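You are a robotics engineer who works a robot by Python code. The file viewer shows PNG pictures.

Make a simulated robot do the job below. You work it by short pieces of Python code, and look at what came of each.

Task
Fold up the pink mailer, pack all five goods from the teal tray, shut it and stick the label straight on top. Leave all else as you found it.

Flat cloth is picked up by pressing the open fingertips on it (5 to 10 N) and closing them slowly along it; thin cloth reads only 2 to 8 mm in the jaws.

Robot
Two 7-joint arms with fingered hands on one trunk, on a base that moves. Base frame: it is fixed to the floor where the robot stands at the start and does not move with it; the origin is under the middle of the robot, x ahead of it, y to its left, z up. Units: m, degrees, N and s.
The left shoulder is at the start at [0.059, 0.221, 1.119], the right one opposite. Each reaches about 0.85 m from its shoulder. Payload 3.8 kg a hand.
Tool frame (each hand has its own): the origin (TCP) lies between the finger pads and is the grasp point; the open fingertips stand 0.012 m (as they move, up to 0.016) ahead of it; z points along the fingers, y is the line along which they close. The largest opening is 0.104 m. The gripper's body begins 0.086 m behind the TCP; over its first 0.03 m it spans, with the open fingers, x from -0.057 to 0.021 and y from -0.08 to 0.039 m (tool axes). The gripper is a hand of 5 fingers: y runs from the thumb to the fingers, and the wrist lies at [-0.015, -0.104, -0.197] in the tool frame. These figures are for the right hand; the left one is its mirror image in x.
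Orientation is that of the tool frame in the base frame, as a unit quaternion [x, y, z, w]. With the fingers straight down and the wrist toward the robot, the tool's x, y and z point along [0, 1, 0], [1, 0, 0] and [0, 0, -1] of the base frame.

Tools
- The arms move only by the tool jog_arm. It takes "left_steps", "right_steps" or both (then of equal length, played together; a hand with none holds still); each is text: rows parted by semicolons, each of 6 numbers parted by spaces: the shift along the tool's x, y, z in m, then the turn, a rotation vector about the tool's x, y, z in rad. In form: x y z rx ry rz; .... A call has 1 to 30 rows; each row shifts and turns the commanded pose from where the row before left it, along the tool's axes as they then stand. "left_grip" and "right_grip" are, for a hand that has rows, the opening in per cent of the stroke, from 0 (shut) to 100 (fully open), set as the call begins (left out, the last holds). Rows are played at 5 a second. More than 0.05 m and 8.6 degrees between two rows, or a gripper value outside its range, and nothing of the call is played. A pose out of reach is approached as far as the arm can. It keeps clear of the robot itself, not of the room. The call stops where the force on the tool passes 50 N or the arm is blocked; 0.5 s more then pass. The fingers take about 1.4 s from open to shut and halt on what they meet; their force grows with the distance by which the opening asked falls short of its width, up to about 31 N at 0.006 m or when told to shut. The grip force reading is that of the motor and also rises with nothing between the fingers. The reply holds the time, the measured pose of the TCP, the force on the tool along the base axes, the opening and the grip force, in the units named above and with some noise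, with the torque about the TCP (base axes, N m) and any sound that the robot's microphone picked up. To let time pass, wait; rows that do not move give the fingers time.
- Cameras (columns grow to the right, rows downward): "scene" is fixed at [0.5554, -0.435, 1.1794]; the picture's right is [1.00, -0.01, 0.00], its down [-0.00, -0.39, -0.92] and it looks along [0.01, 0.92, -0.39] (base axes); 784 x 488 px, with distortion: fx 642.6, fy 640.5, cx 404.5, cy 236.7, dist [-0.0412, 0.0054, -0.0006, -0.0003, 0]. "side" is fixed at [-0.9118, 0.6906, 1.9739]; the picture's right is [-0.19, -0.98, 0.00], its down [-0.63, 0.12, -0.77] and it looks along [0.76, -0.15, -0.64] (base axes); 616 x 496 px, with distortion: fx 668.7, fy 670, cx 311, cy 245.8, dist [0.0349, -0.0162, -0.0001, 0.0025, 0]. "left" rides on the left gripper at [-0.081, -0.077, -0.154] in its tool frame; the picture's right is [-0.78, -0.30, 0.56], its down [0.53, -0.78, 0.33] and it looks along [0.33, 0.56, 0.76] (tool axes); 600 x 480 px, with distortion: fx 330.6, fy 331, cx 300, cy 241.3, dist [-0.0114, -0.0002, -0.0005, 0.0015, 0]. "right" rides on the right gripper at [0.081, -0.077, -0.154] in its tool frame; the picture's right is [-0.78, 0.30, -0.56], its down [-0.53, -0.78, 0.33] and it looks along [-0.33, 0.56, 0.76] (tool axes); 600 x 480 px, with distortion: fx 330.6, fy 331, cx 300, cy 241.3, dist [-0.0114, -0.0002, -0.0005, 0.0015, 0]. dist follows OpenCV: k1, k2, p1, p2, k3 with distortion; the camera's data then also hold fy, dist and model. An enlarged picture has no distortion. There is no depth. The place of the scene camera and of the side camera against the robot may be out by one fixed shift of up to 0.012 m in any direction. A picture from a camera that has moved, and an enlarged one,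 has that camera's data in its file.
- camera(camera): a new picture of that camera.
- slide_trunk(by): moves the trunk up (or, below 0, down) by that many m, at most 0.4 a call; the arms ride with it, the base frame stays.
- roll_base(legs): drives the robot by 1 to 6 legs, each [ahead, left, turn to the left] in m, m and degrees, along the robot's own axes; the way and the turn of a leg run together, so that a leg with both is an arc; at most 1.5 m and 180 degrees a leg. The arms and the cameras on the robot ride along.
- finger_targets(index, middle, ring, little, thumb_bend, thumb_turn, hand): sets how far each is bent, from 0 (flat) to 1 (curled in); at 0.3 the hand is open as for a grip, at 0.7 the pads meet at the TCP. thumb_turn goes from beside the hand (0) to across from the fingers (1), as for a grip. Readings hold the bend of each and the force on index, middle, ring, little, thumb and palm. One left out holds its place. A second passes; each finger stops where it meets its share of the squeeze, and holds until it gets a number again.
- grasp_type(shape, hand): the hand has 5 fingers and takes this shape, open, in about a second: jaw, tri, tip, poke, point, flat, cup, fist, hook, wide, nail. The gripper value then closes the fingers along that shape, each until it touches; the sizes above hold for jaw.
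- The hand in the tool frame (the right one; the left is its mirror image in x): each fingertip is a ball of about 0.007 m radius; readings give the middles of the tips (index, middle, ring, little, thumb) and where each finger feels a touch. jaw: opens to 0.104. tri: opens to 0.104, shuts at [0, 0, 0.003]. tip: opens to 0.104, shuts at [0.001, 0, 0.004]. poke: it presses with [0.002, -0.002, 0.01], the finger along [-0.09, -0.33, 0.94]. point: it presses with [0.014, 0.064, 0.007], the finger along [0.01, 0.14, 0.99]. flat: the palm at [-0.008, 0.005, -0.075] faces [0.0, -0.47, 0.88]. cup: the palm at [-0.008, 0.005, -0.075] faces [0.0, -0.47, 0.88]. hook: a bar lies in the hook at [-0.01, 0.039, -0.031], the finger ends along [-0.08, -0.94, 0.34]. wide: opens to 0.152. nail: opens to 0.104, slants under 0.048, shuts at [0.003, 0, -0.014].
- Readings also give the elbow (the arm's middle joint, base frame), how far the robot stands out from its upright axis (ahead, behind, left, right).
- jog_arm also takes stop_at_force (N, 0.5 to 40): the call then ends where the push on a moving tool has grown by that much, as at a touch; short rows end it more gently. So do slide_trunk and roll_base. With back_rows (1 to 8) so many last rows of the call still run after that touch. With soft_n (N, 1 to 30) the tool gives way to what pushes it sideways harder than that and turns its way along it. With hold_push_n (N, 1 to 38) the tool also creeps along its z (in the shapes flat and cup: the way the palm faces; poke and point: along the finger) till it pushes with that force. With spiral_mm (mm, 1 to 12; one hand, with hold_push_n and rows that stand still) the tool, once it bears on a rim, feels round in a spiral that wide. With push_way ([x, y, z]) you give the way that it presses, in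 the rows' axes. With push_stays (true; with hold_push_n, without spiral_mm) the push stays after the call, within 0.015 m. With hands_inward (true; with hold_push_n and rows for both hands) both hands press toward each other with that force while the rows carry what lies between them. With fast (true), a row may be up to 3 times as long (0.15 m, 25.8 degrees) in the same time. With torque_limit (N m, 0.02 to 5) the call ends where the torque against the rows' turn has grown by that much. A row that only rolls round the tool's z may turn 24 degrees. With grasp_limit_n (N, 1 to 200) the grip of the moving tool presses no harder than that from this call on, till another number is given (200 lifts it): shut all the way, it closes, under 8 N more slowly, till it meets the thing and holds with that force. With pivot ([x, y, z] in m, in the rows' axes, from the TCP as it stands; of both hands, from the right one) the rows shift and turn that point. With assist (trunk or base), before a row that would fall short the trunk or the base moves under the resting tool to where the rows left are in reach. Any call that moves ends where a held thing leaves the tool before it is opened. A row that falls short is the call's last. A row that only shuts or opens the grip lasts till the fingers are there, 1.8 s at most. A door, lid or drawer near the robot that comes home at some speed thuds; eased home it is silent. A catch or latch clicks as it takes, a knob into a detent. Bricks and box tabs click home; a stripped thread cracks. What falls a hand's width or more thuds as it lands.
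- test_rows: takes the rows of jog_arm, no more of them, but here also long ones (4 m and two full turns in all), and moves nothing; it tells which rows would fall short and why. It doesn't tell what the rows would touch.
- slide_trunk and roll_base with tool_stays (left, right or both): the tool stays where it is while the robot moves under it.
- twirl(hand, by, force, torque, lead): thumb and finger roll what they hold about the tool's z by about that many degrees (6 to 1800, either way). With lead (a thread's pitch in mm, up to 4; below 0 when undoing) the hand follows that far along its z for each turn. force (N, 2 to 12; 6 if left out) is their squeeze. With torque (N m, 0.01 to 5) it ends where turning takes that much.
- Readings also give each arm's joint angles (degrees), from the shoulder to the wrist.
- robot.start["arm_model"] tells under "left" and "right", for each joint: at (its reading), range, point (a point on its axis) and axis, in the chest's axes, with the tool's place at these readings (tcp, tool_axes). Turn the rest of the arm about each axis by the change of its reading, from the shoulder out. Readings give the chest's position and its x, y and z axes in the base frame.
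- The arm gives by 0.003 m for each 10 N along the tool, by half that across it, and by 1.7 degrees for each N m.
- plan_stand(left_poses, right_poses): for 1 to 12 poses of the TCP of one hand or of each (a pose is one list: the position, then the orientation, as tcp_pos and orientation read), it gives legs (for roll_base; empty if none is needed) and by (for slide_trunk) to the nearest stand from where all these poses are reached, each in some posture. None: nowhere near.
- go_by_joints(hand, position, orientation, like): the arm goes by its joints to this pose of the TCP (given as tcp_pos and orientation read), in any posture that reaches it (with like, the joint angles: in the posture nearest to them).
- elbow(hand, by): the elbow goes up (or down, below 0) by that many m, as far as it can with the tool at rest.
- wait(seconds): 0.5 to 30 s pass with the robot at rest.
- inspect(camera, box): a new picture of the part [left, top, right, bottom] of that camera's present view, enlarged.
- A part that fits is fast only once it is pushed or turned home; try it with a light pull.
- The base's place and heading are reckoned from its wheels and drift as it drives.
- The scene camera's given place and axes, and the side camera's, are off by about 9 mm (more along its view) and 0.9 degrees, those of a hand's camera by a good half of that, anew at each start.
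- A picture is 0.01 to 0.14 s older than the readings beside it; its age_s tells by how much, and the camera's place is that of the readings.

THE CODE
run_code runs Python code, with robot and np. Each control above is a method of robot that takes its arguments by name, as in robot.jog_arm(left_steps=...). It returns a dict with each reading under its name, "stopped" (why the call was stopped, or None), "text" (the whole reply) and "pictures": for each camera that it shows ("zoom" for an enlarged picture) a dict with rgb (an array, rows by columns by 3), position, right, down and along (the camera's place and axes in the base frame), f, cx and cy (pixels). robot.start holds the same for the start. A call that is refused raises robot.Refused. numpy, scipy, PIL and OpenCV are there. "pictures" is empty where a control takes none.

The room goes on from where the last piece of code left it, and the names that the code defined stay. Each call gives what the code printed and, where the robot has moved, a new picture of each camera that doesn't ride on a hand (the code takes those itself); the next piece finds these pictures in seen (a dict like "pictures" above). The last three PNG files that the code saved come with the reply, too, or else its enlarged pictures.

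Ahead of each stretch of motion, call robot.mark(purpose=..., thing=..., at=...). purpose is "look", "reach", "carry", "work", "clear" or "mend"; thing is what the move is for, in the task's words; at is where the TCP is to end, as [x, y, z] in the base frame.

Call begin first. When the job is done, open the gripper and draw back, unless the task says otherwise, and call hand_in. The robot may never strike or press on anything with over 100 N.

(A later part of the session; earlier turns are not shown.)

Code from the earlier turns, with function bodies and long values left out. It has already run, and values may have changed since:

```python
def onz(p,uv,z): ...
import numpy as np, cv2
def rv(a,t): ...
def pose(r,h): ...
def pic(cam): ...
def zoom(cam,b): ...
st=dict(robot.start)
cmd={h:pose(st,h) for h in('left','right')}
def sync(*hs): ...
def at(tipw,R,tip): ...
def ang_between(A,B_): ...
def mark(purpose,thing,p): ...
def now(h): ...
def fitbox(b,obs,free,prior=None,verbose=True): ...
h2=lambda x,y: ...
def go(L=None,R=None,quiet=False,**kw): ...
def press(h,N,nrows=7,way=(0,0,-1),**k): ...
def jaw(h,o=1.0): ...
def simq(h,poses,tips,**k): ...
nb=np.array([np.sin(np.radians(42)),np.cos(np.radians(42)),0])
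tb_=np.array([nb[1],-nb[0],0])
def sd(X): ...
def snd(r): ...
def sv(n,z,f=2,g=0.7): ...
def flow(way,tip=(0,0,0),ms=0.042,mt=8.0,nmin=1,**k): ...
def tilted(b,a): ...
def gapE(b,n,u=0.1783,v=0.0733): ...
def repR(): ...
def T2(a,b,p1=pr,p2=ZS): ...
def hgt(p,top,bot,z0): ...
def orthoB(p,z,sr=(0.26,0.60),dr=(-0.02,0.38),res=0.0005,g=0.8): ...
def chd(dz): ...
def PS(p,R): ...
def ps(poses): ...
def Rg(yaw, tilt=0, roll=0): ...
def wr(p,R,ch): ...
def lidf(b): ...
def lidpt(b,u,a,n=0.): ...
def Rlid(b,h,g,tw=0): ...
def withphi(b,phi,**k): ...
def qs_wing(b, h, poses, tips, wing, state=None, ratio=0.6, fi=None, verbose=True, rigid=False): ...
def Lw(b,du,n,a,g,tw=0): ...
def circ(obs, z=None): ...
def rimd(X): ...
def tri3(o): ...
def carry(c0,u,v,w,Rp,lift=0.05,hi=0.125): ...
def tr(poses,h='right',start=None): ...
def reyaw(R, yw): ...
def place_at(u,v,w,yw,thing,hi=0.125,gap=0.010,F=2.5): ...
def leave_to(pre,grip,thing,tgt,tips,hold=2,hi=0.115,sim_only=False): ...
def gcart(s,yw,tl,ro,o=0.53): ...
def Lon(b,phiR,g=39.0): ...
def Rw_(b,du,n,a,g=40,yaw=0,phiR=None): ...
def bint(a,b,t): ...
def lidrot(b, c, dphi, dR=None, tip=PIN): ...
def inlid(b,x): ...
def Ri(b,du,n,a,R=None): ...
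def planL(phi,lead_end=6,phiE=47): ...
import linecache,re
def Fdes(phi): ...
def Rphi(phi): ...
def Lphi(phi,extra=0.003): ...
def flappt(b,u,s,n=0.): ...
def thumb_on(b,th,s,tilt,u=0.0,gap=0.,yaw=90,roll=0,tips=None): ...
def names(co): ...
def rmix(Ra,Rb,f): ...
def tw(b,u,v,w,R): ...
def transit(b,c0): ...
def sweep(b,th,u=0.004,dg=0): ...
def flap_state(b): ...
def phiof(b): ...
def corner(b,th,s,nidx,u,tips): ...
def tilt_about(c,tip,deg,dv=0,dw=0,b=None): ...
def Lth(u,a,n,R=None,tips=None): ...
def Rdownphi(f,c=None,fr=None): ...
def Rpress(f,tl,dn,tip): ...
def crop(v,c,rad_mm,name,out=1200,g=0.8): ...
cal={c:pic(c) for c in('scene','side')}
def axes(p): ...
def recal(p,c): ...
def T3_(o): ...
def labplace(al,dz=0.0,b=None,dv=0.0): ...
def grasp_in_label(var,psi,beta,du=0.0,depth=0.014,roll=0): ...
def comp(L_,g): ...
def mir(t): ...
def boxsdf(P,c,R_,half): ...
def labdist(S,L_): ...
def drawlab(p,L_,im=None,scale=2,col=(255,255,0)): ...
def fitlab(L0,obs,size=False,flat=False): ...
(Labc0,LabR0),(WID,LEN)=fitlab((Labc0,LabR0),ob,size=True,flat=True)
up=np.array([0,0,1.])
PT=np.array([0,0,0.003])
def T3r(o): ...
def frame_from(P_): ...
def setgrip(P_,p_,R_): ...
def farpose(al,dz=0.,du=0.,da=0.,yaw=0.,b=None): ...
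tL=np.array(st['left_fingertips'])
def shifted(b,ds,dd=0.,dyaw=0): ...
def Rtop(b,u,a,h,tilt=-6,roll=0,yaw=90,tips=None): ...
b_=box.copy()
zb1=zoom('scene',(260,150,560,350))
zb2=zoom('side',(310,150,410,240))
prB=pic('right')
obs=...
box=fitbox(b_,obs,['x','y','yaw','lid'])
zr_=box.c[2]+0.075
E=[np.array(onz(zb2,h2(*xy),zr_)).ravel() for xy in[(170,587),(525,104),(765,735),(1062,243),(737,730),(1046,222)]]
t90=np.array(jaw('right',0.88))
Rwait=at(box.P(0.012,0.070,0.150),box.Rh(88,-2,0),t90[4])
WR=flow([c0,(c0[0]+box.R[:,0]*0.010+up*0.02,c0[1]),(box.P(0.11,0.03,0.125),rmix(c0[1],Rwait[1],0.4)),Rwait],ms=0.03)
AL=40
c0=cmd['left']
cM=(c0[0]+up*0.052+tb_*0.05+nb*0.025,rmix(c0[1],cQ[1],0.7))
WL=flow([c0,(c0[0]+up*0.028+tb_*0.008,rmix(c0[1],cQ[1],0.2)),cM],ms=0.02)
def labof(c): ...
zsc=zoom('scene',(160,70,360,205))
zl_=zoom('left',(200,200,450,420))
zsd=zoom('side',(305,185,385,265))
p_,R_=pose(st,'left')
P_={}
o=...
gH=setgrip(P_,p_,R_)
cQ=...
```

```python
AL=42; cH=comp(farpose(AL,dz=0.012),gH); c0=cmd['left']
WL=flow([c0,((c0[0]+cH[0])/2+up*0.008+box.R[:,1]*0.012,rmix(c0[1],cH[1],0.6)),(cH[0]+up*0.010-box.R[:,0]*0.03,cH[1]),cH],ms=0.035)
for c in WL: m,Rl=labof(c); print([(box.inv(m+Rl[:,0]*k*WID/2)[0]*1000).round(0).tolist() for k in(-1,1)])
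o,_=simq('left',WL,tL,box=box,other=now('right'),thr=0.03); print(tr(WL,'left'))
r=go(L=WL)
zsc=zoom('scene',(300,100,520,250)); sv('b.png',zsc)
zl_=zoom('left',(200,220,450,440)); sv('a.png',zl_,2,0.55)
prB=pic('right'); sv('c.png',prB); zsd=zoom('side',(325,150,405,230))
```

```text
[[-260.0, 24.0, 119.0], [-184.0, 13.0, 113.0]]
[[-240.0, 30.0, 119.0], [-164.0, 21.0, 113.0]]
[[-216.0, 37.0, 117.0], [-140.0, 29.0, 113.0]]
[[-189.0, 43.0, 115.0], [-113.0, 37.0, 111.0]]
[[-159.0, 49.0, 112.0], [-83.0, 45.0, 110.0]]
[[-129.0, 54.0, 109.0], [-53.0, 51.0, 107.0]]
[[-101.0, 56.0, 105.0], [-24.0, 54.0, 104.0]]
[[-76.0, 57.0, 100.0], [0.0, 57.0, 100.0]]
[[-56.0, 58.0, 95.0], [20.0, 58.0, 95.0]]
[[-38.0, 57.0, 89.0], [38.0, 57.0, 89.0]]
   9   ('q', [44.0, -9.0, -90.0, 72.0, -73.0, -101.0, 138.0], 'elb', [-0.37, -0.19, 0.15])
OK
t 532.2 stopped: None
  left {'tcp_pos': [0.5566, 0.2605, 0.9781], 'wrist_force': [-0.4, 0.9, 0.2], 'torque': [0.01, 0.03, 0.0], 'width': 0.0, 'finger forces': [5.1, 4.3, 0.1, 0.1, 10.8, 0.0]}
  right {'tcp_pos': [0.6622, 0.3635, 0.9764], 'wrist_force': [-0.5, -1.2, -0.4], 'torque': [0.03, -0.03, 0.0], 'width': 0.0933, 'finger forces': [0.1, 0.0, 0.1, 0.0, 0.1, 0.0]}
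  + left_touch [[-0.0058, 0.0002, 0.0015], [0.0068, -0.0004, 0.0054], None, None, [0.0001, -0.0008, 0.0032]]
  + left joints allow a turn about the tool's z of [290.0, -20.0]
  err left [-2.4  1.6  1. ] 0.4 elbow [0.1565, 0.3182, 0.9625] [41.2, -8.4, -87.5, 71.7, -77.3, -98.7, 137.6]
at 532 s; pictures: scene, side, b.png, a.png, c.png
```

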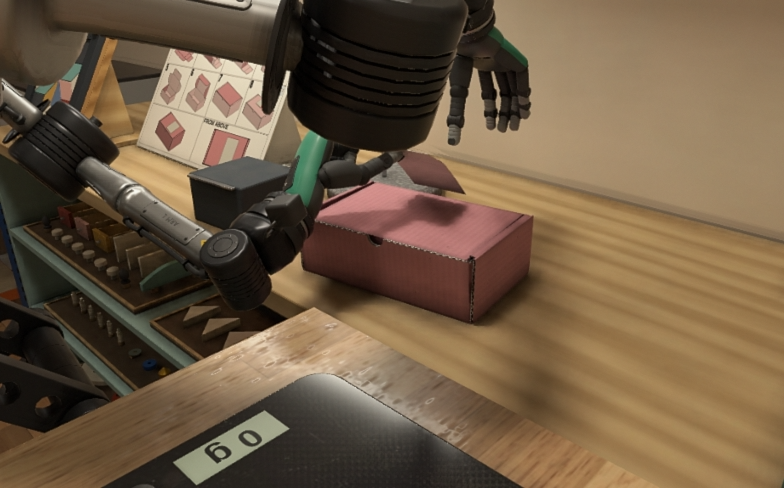

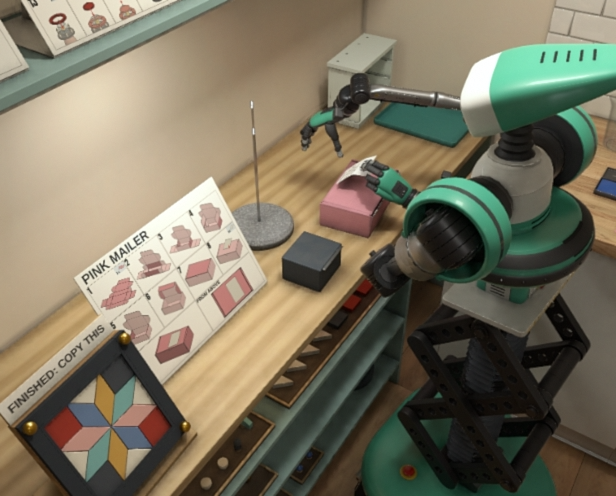

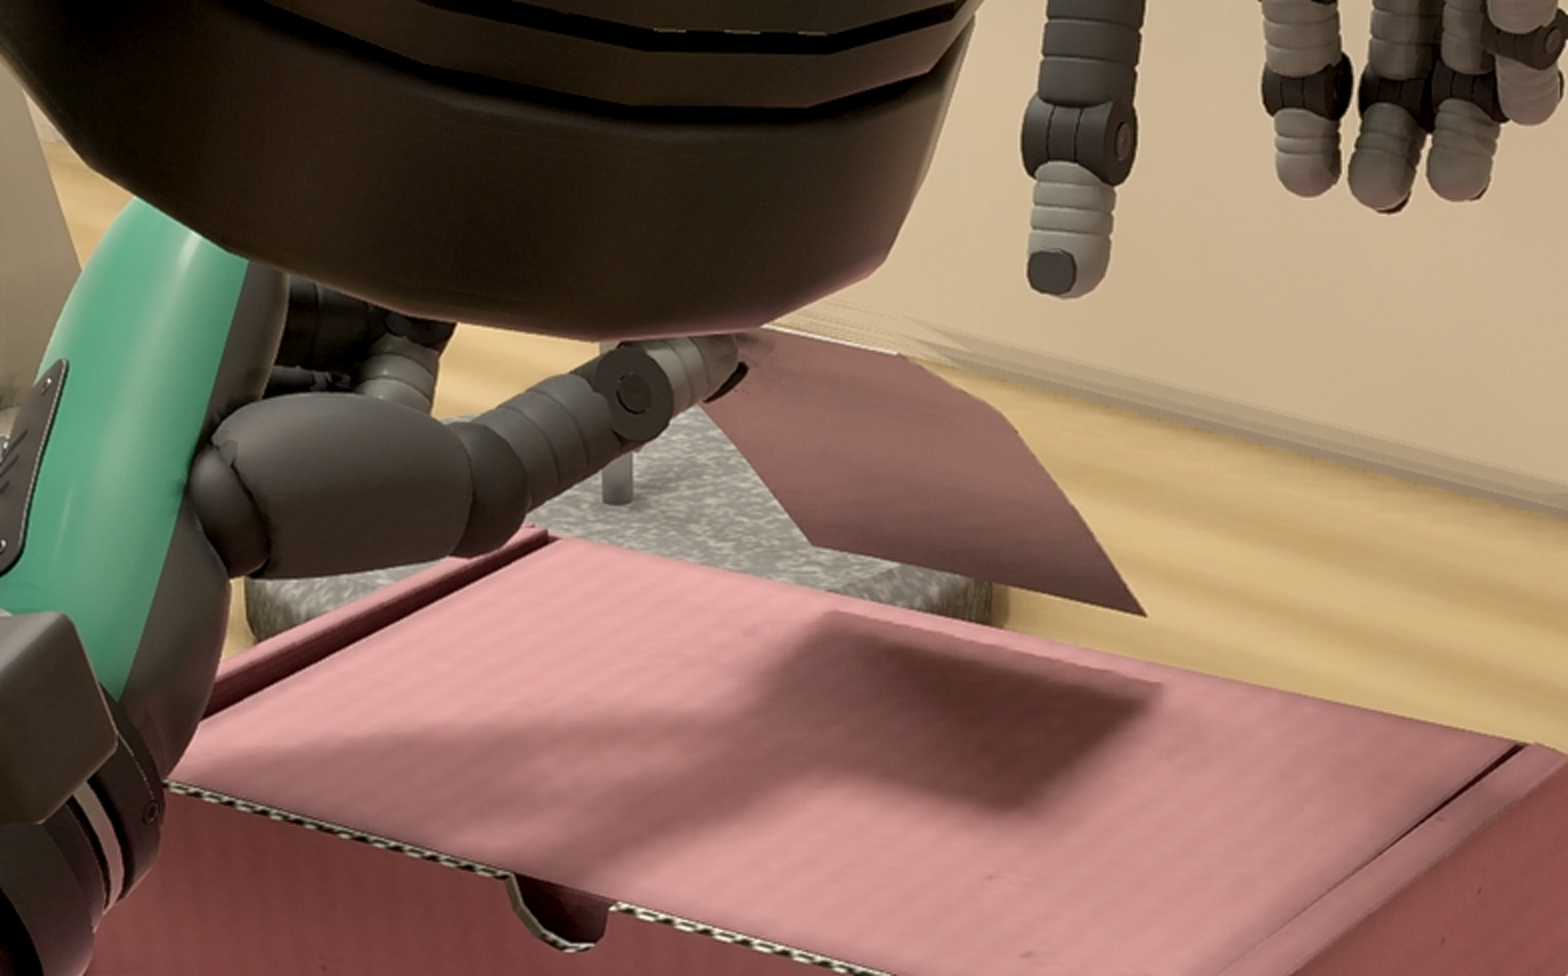

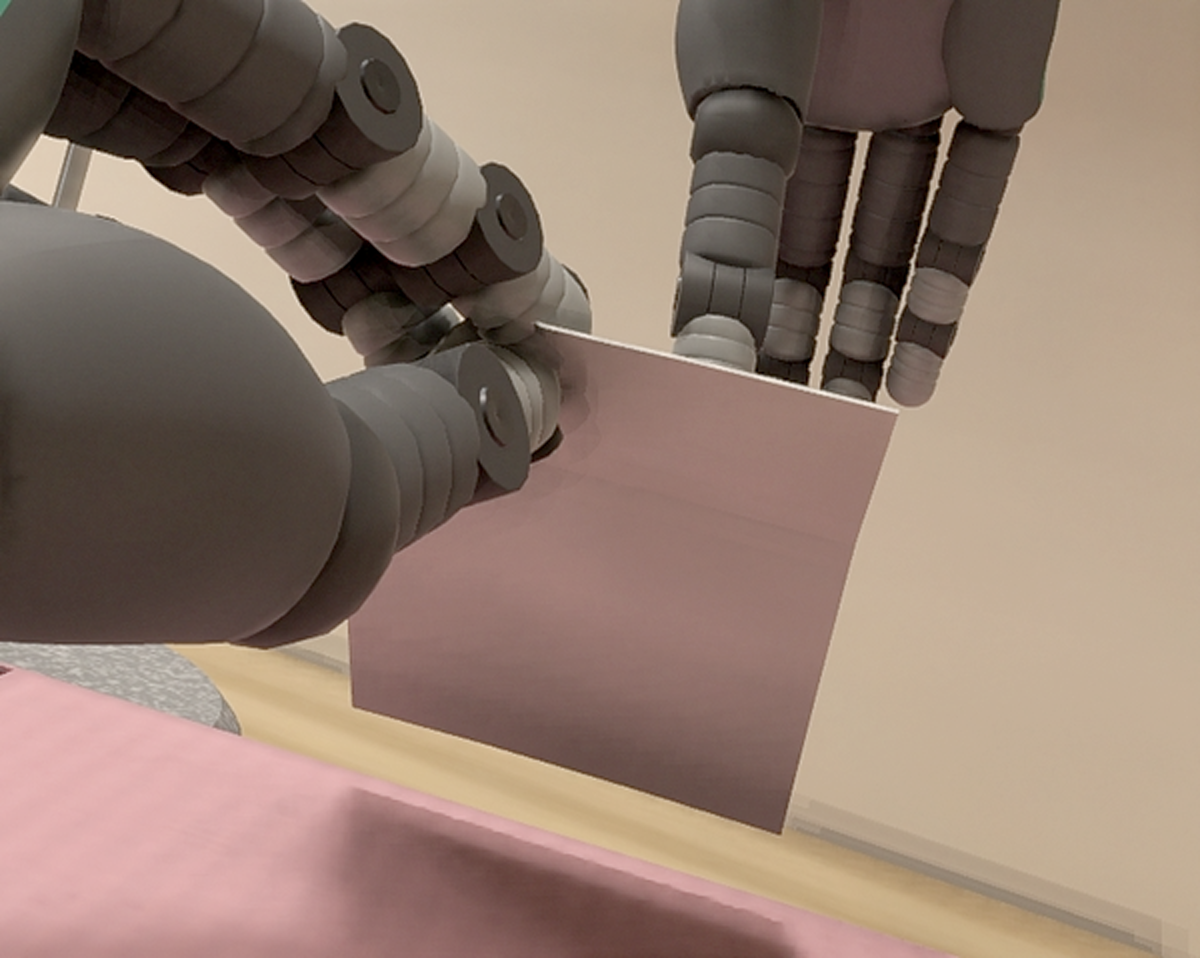

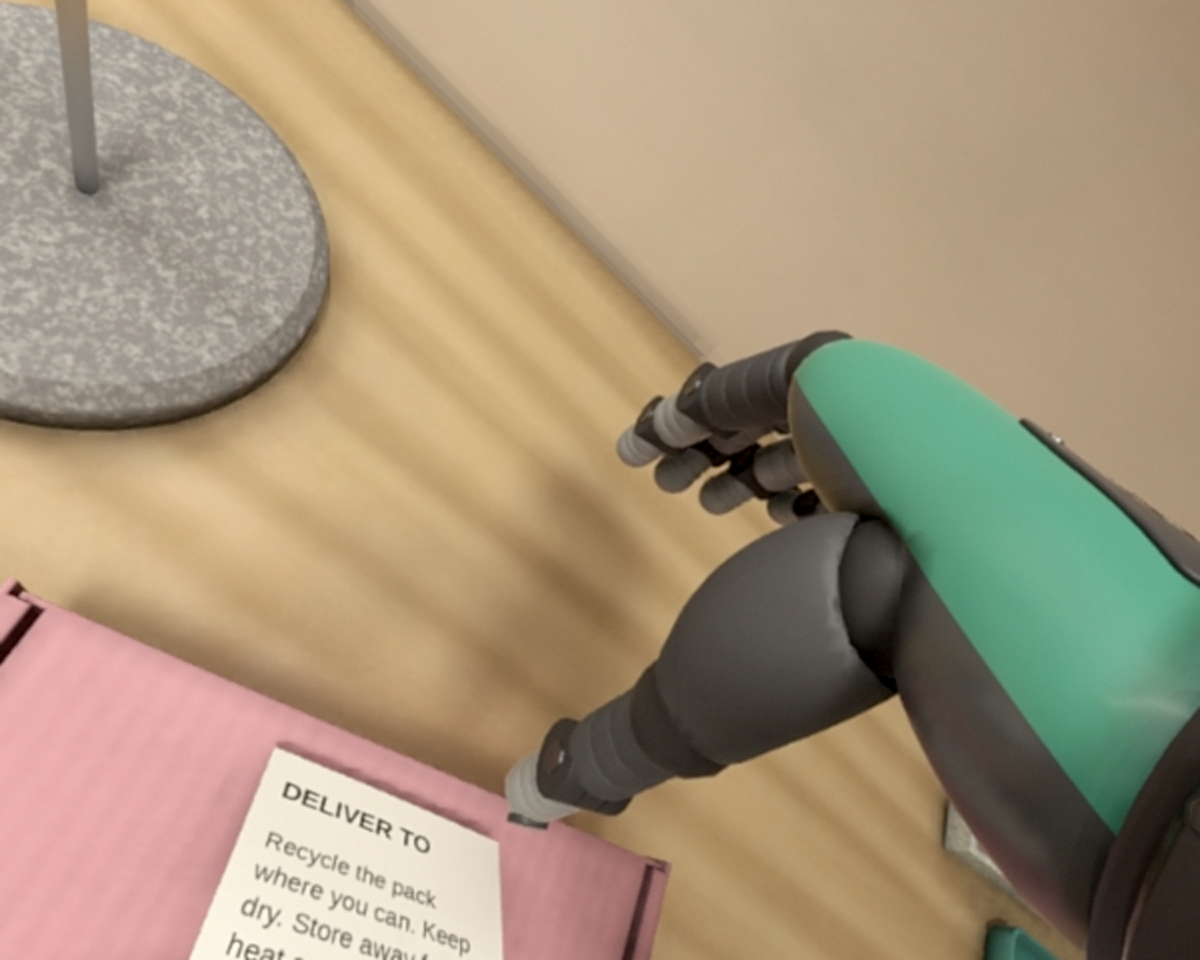

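```python
p_,R_=pose(st,'left'); Q={}
for k,o in dict(BL=[(zsc,h2(810,545)),(zl_,h2(353,707)),(prB,h2(276,747))],BR=[(zsc,h2(1146,616)),(zl_,h2(781,834)),(prB,h2(498,843))],lidL=[(zsc,h2(557,539)),(prB,h2(43,611))],lidR=[(zsc,h2(1517,745)),(prB,h2(648,864))],
   BL2=[(zsc,h2(810,545)),(prB,h2(276,747))],BR2=[(zsc,h2(1146,616)),(prB,h2(498,843))]).items():
    X,e_=T3r(o); Q[k]=X; print(k,(box.inv(X)*1000).round(1),'lid',(inlid(box,X)*1000).round(1),e_)
sv('a.png',zsd)
```

```text
BL [[-38.7  61.6  88. ]] lid [-38.7   8.4  13.1] [0.8, 1.6, 0.9]
BR [[37.4 59.2 88.1]] lid [37.4 10.8 13.4] [0.6, 1.9, 1.7]
lidL [[-109.2   71.8   73.8]] lid [-109.2   -0.9   -1.6] [0.2, 0.2]
lidR [[107.4  71.4  72.9]] lid [107.4  -0.6  -2.5] [1.0, 1.0]
BL2 [[-39.6  61.6  88. ]] lid [-39.6   8.4  13.2] [0.0, 0.0]
BR2 [[36.2 59.6 88. ]] lid [36.2 10.4 13.3] [0.8, 0.8]
at 532 s; pictures: a.png
```

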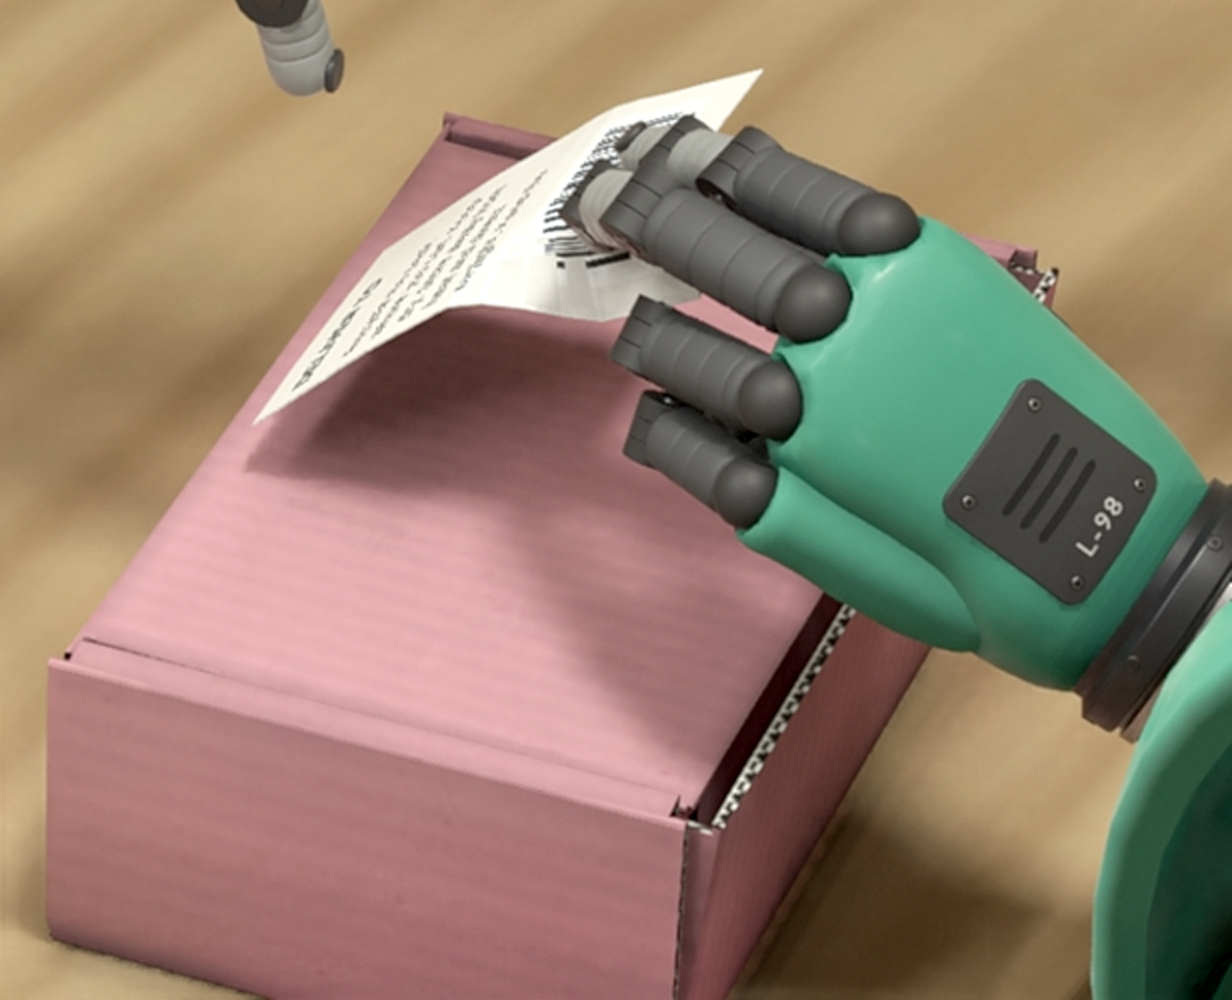

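```python
sync('left'); c0=cmd['left']; U_,A_,N_=lidf(box)
mfar=(Q['BL']+Q['BR'])/2; Rc=rv(N_,np.radians(1.55))
tgt=lidpt(box,-0.0007,0.0122,0.0005)
def moved(c,m0,m1,Rc): return m1+Rc@(c[0]-m0),Rc@c[1]
cA=moved(c0,mfar,tgt+N_*0.008,Rc); cB=moved(c0,mfar,tgt+N_*0.003,Rc); cC=moved(c0,mfar,tgt,Rc)
rel=cC[0]+cC[1]@PT-tgt
def arc(deg): return (cC[0]+rv(U_,np.radians(deg))@rel-rel,cC[1])
Wl=[moved(c0,mfar,(mfar+tgt+N_*0.008)/2,rv(N_,np.radians(0.9))),cA,cB,cC,arc(2),arc(4.5),arc(6)]
print([(box.inv(c[0])[0]*1000).round(1).tolist() for c in Wl])
_=simq('left',Wl[-1:],tL,box=box,thr=0.03); print(tr(Wl,'left'))
mark('carry','label',Wl[-1][0])
r=go(L=Wl); snd(r)
zsc=zoom('scene',(300,120,520,270)); sv('b.png',zsc)
prB=pic('right'); sv('c.png',prB); zsd=zoom('side',(325,150,405,230)); sv('a.png',zsd)
```

```text
[[-14.1, -22.1, 151.3], [-13.2, -23.4, 148.9], [-13.2, -23.1, 143.9], [-13.2, -22.9, 140.9], [-13.2, -25.1, 138.1], [-13.2, -27.8, 134.5], [-13.2, -29.3, 132.3]]
   0  palm/F:24 little/F:28 ('q', [39.0, -11.0, -88.0, 66.0, -78.0, -101.0, 140.0], 'elb', [-0.37, -0.21, 0.14])
OK
t 534.0 stopped: None
  left {'tcp_pos': [0.5538, 0.253, 0.9566], 'wrist_force': [0.5, 0.1, -0.1], 'torque': [0.02, 0.01, 0.0], 'width': 0.0, 'finger forces': [5.0, 4.3, 0.0, 0.0, 10.7, 0.1]}
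  right {'tcp_pos': [0.6623, 0.3634, 0.9762], 'wrist_force': [0.2, -1.1, 0.5], 'torque': [0.03, -0.01, 0.01], 'width': 0.0933, 'finger forces': [0.0, 0.0, 0.0, 0.0, 0.0, 0.0]}
  + left_touch [[-0.0057, 0.0007, 0.0009], [0.0063, 0.0001, 0.0053], None, None, [0.0003, 0.0003, 0.0024]]
  + left joints allow a turn about the tool's z of [280.0, -10.0]
  err left [ 0.4  0.8 -0. ] 0.2 elbow [0.155, 0.3021, 0.9619] [39.2, -11.1, -88.2, 65.9, -78.4, -100.4, 140.4]
Traceback (most recent call last):
  File "code403", line 13, in <module>
    zsc=zoom('scene',(300,120,520,270)); sv('b.png',zsc)
  File "code18", line 11, in zoom
    base=robot.camera(camera=cam)['pictures'][cam]; z=robot.inspect(camera=cam,box=[int(x) for x in b])['pictures']['zoom']; return fix(cam,z,None,base)
                                                                                                                                    ~~~^^^^^^^^^^^^^^^^^
  File "code229", line 4, in fix
    o=_fix0(cam,p,cal,base)
  File "code17", line 26, in fix
    x=(CAL if cal is None else cal)[cam]; Rb=Rc(base if base is not None else p.get('base',p))
                                             ~~^^^^^^^^^^^^^^^^^^^^^^^^^^^^^^^^^^^^^^^^^^^^^^^
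TypeError: 'numpy.ndarray' object is not callable
at 534 s; pictures: scene, side, 1399_zoom.png
```

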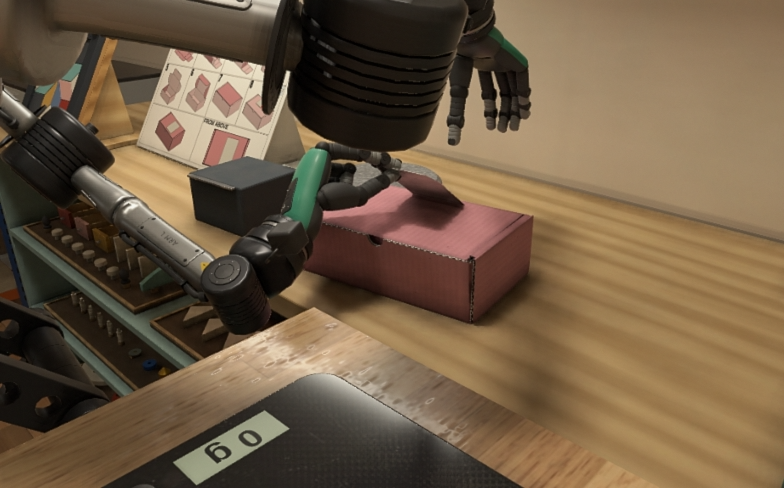

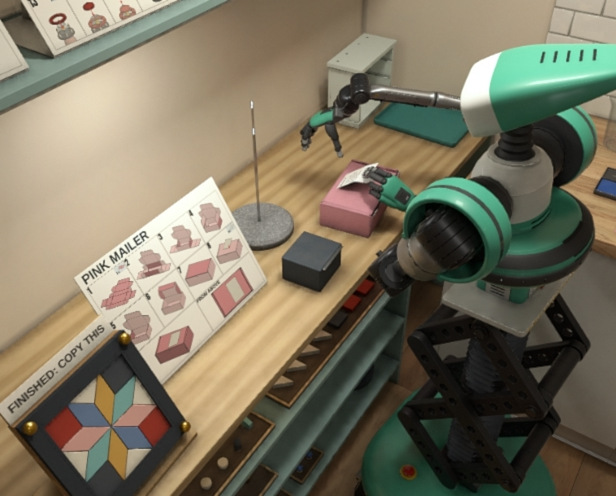

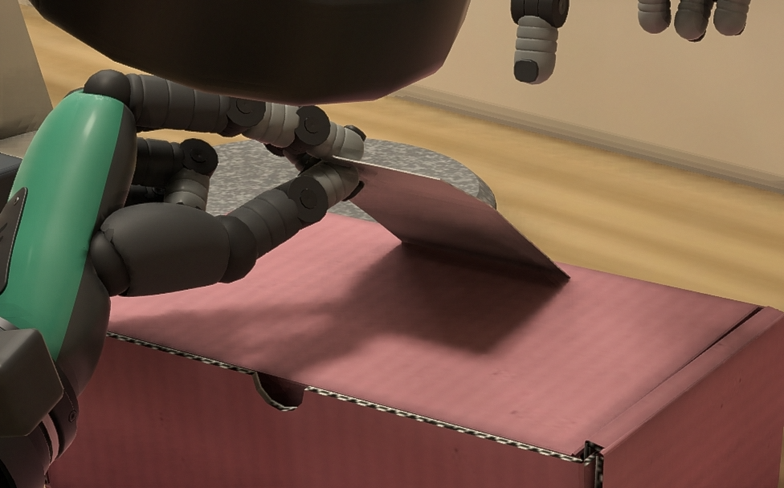

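```python
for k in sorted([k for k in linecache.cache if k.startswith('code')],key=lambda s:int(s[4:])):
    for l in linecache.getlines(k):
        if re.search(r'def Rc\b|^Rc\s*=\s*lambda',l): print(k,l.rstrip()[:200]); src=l
try: exec(src); print('restored',Rc)
except Exception as e:
    print('no source',e)
    def Rc(p): return np.array([p['right'],p['down'],p['along']],float).T
chk=pic('scene'); print(np.abs(axes(chk)-axes(cal['scene'])).max(),np.abs(np.array(chk['position'])-cal['scene']['position']).max())
zsc=zoom('scene',(300,120,520,270)); sv('b.png',zsc)
prB=pic('right'); sv('c.png',prB); zsd=zoom('side',(325,150,405,230)); sv('a.png',zsd)
```

```text
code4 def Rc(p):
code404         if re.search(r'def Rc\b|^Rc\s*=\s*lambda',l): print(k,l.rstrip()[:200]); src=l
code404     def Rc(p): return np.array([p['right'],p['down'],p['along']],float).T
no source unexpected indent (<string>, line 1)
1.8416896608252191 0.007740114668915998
at 534 s; pictures: b.png, c.png, a.png
```

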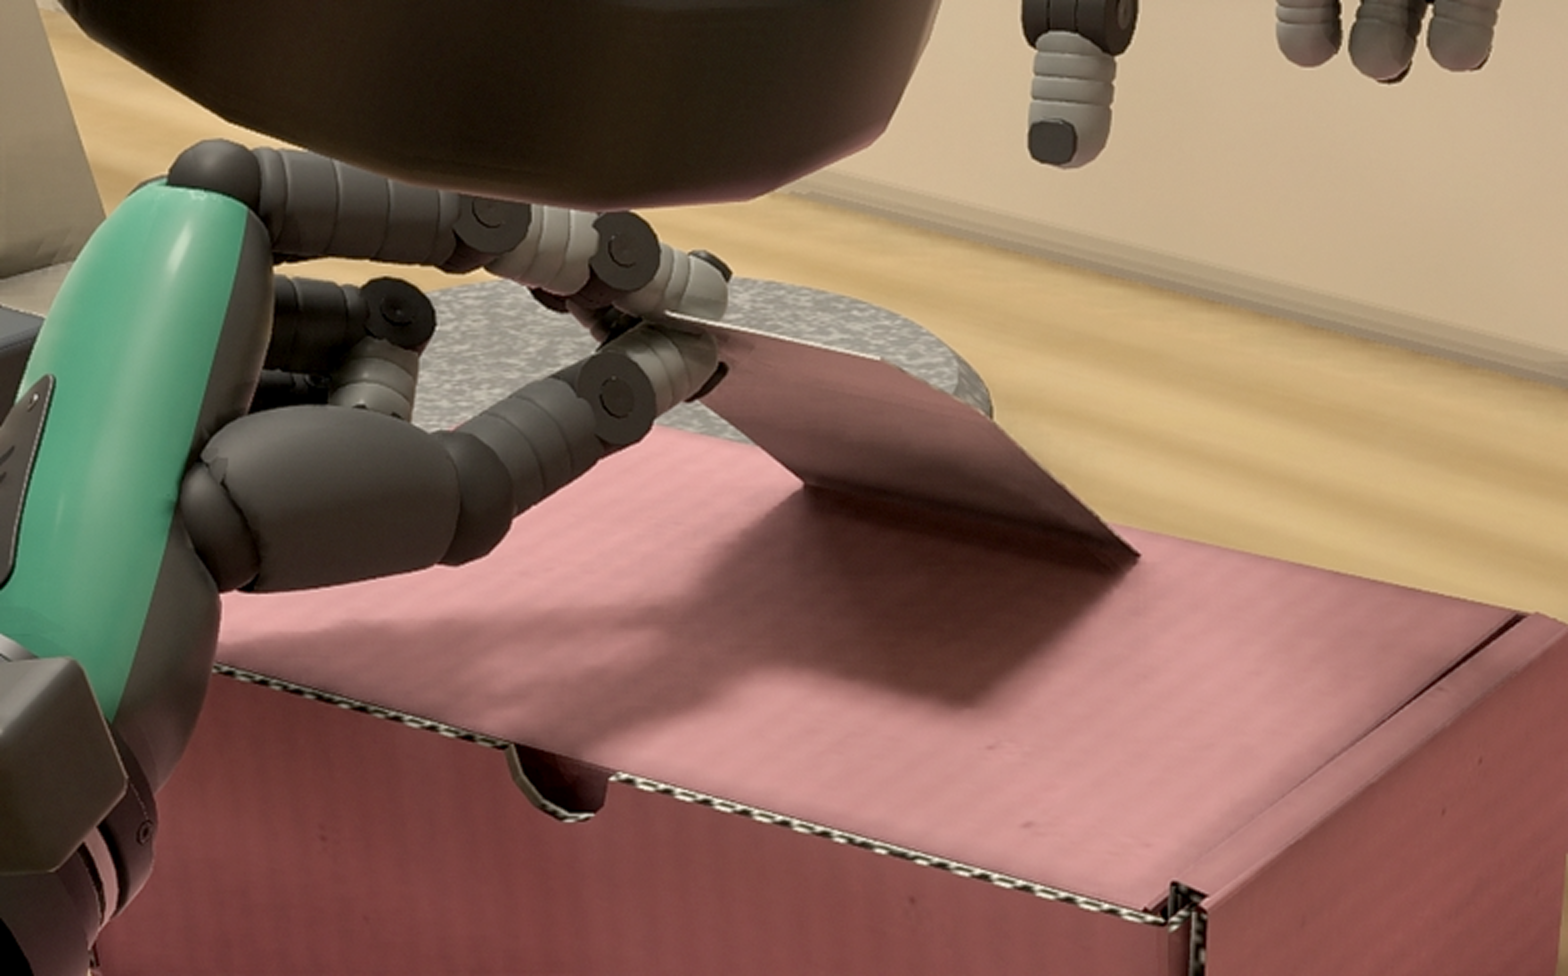

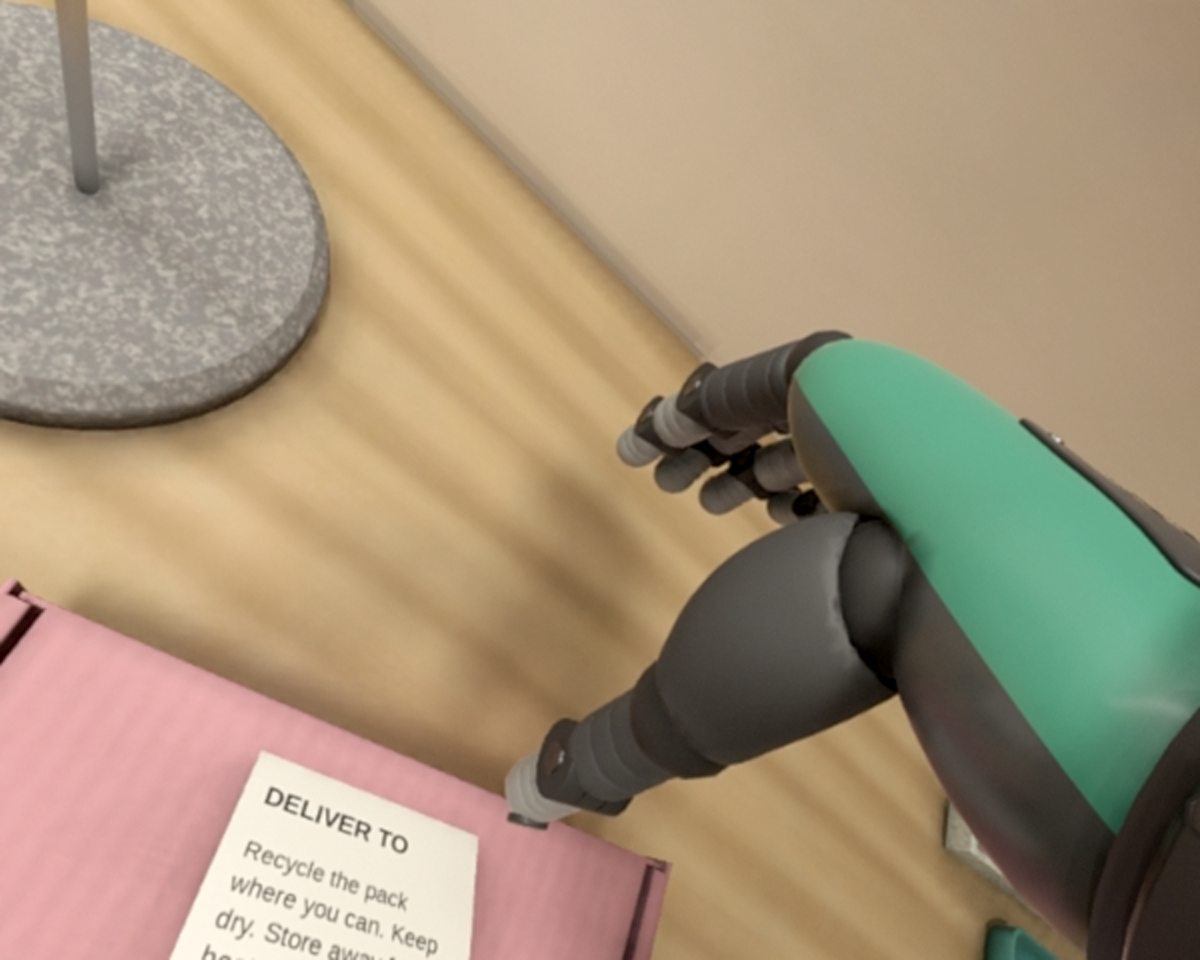

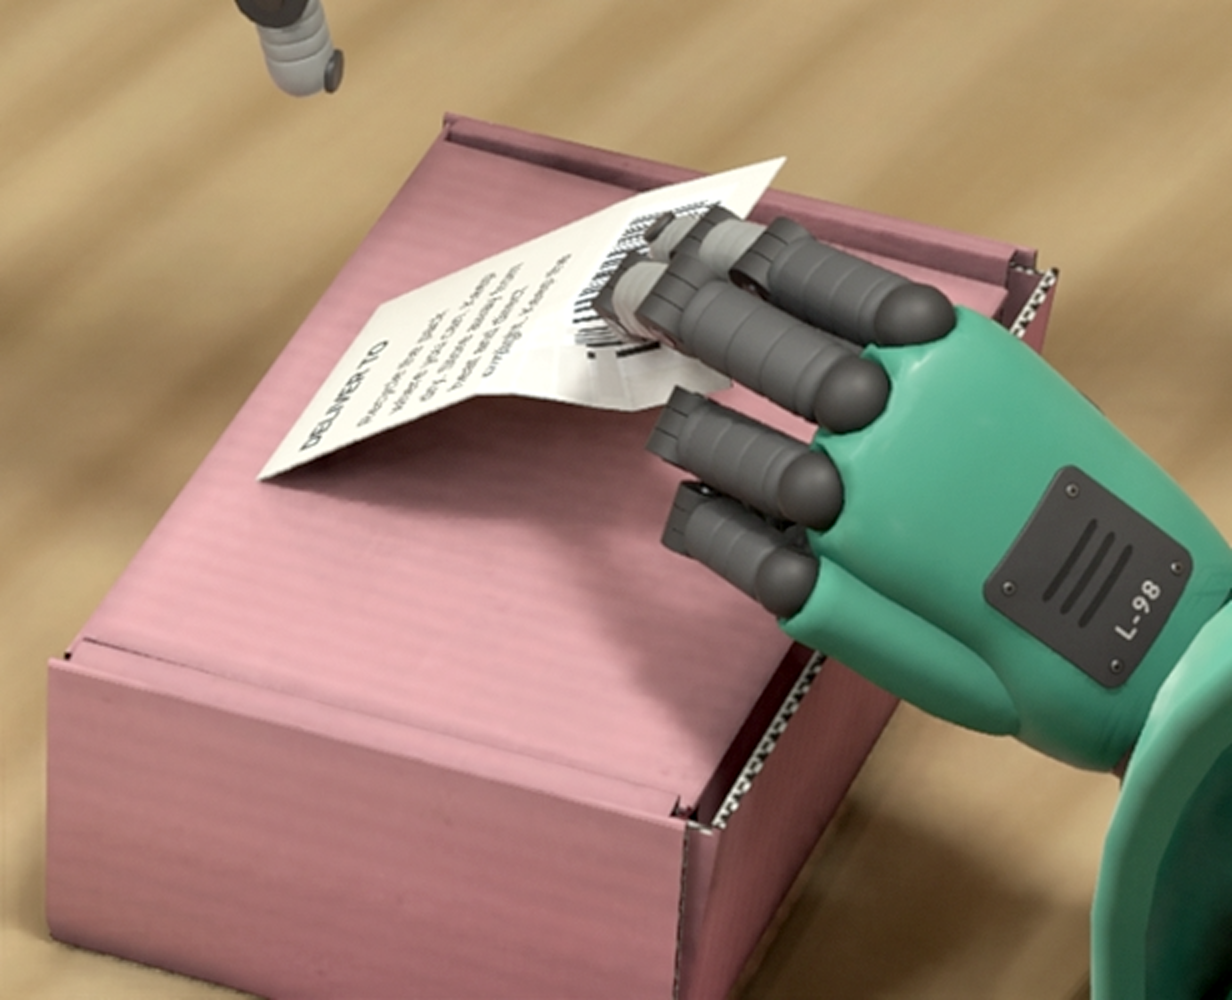

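```python
Ls=linecache.getlines('code4'); i=[n for n,l in enumerate(Ls) if l.startswith('def Rc(')][0]; j=i+1
while j<len(Ls) and Ls[j].startswith((' ','\t')): j+=1
src=''.join(Ls[i:j]); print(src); exec(src)
chk=pic('scene'); print(np.abs(axes(chk)-axes(cal['scene'])).max(),np.abs(np.array(chk['position'])-cal['scene']['position']).max())
zsc=zoom('scene',(300,120,520,270)); prB=pic('right'); zsd=zoom('side',(325,150,405,230))
for k,o in dict(BL=[(zsc,h2(804,484)),(zsd,h2(258,480)),(prB,h2(261,751))],BR=[(zsc,h2(1140,556)),(zsd,h2(383,304)),(prB,h2(477,836))],FR=[(zsc,h2(881,358)),(zsd,h2(786,157))],lidL=[(zsd,h2(84,639)),(prB,h2(43,611))],lidR=[(zsc,h2(1517,614)),(prB,h2(648,864)),(zsd,h2(447,140))]).items():
    X,e_=T3r(o); Q[k]=X; print(k,(box.inv(X)*1000).round(1),'lid',(inlid(box,X)*1000).round(1),e_)
```

```text
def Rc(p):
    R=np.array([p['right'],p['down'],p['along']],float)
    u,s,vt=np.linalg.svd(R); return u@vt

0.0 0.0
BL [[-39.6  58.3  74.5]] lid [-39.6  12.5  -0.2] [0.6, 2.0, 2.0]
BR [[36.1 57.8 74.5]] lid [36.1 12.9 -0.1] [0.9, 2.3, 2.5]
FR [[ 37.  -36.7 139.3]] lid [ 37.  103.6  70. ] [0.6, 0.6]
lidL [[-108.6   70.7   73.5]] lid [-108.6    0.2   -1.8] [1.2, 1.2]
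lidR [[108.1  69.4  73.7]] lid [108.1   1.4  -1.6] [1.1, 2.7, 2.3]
at 534 s; pictures: 1409_zoom.png, 1412_zoom.png
```

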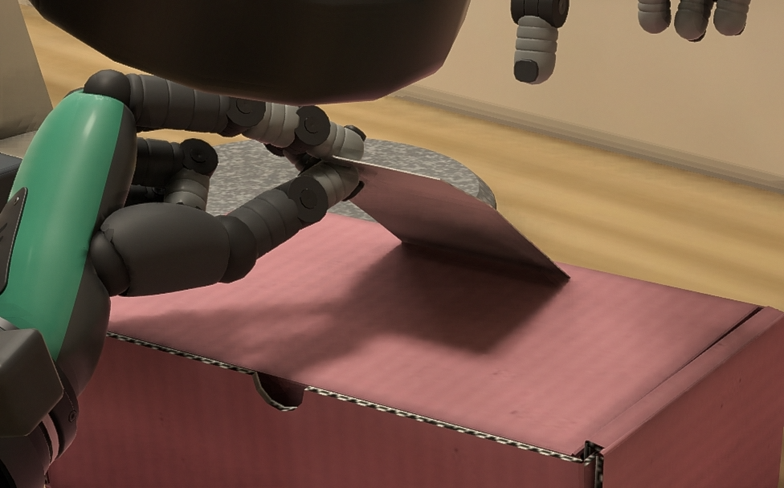

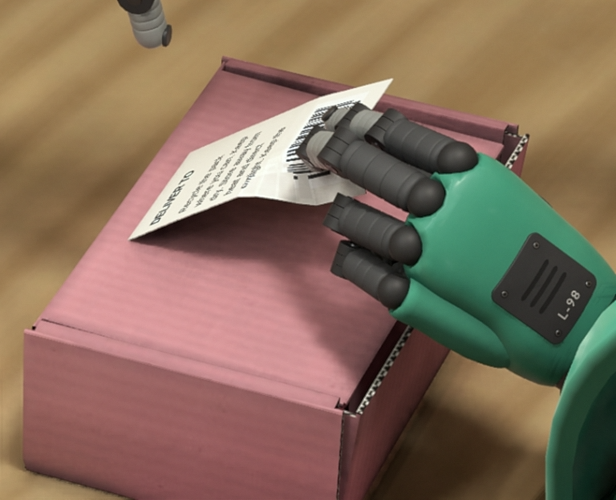

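```python
sync('left','right'); tR=np.array(st['right_fingertips']); THR=tR[4]
Rth=box.Rh(88,-2,0)
def Rthumb(u,a,h,R_=None): return at(lidpt(box,u,a,0.009+h),Rth if R_ is None else R_,THR)
WR=flow([cmd['right'],Rthumb(0.001,0.011,0.028),Rthumb(-0.002,0.016,0.010),Rthumb(-0.002,0.0175,0.002)],tip=THR,ms=0.016,nmin=7)
c0=cmd['left']; feed=box.R@np.array([0,0.002,-0.003])
fr=np.clip((np.arange(1,len(WR)+1)-(len(WR)-3))/3,0,1)
WL=[(c0[0]+feed*f,c0[1]) for f in fr]
print(len(WR),tr(WR,'right')); _=simq('right',WR,tR,box=box,other=now('left'),thr=0.03,skip=('lid','B'))
mark('work','label',WR[-1][0])
r=go(L=WL,R=WR)
r=press('right',4,nrows=5); snd(r)
p_,R_=pose(st,'right'); print('thumb',(inlid(box,p_+R_@np.array(st['right_fingertips'][4]))*1000).round(1))
zsc=zoom('scene',(300,120,520,270)); sv('b.png',zsc)
prB=pic('right'); sv('c.png',prB); zsd=zoom('side',(325,150,405,230)); sv('a.png',zsd)
```

```text
7 OK
   6   ('q', [70.0, 39.0, -69.0, 89.0, -129.0, 65.0, -145.0], 'elb', [0.15, -0.29, 0.27])
t 536.4 stopped: None
  left {'tcp_pos': [0.5556, 0.2538, 0.9525], 'wrist_force': [0.8, 0.5, -0.6], 'torque': [0.02, -0.02, 0.0], 'width': 0.0, 'finger forces': [5.0, 4.2, 0.0, 0.0, 10.8, 0.0]}
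  right {'tcp_pos': [0.6417, 0.3574, 0.9117], 'wrist_force': [-0.3, 0.3, -0.2], 'torque': [0.0, 0.02, -0.04], 'width': 0.0933, 'finger forces': [0.1, 0.0, 0.0, 0.1, 0.0, 0.0]}
  + left_touch [[-0.0058, 0.0002, 0.0008], [0.0059, -0.0001, 0.0056], None, None, [0.0, 0.0004, 0.0023]]
  + left joints allow a turn about the tool's z of [290.0, -10.0]
  + right joints allow a turn about the tool's z of [110.0, -20.0]
  err left [ 0.7 -0.9 -1.1] 0.1 elbow [0.1615, 0.3001, 0.9627] [39.1, -11.6, -88.1, 64.5, -78.3, -100.2, 141.4]
  err right [0.6 0.  1.3] 0.2 elbow [0.54, -0.0563, 1.0991] [70.0, 39.2, -68.9, 89.3, -129.1, 64.6, -144.6]
t 537.9 stopped: None
  left {'tcp_pos': [0.5556, 0.2541, 0.9522], 'wrist_force': [-0.1, 0.8, -0.3], 'torque': [-0.01, 0.01, -0.01], 'width': 0.0, 'finger forces': [5.2, 3.9, 0.0, 0.0, 10.9, 0.1]}
  right {'tcp_pos': [0.6401, 0.3562, 0.9078], 'wrist_force': [-1.1, 0.0, 2.6], 'torque': [-0.2, 0.14, 0.04], 'width': 0.0897, 'finger forces': [0.1, 0.1, 0.0, 0.0, 3.2, 0.1]}
  + left_mean force [0.47, 0.44, -0.85]
  + left_touch [[-0.0057, -0.0002, -0.0001], [0.0063, -0.0006, 0.0056], None, None, [0.0001, -0.0003, 0.002]]
  + right_mean force [0.11, -0.14, 2.16]
  + right_touch [None, None, None, None, [0.002, -0.0615, 0.009]]
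  + right joints allow a turn about the tool's z of [110.0, -20.0]
  err right [-1.  -1.2 -2.6] 0.4 elbow [0.541, -0.0553, 1.0987] [69.8, 38.9, -69.1, 88.8, -129.0, 64.4, -144.8]
thumb [-1.2 20.6  9.6]
at 538 s; pictures: scene, side, b.png, c.png, a.png
```

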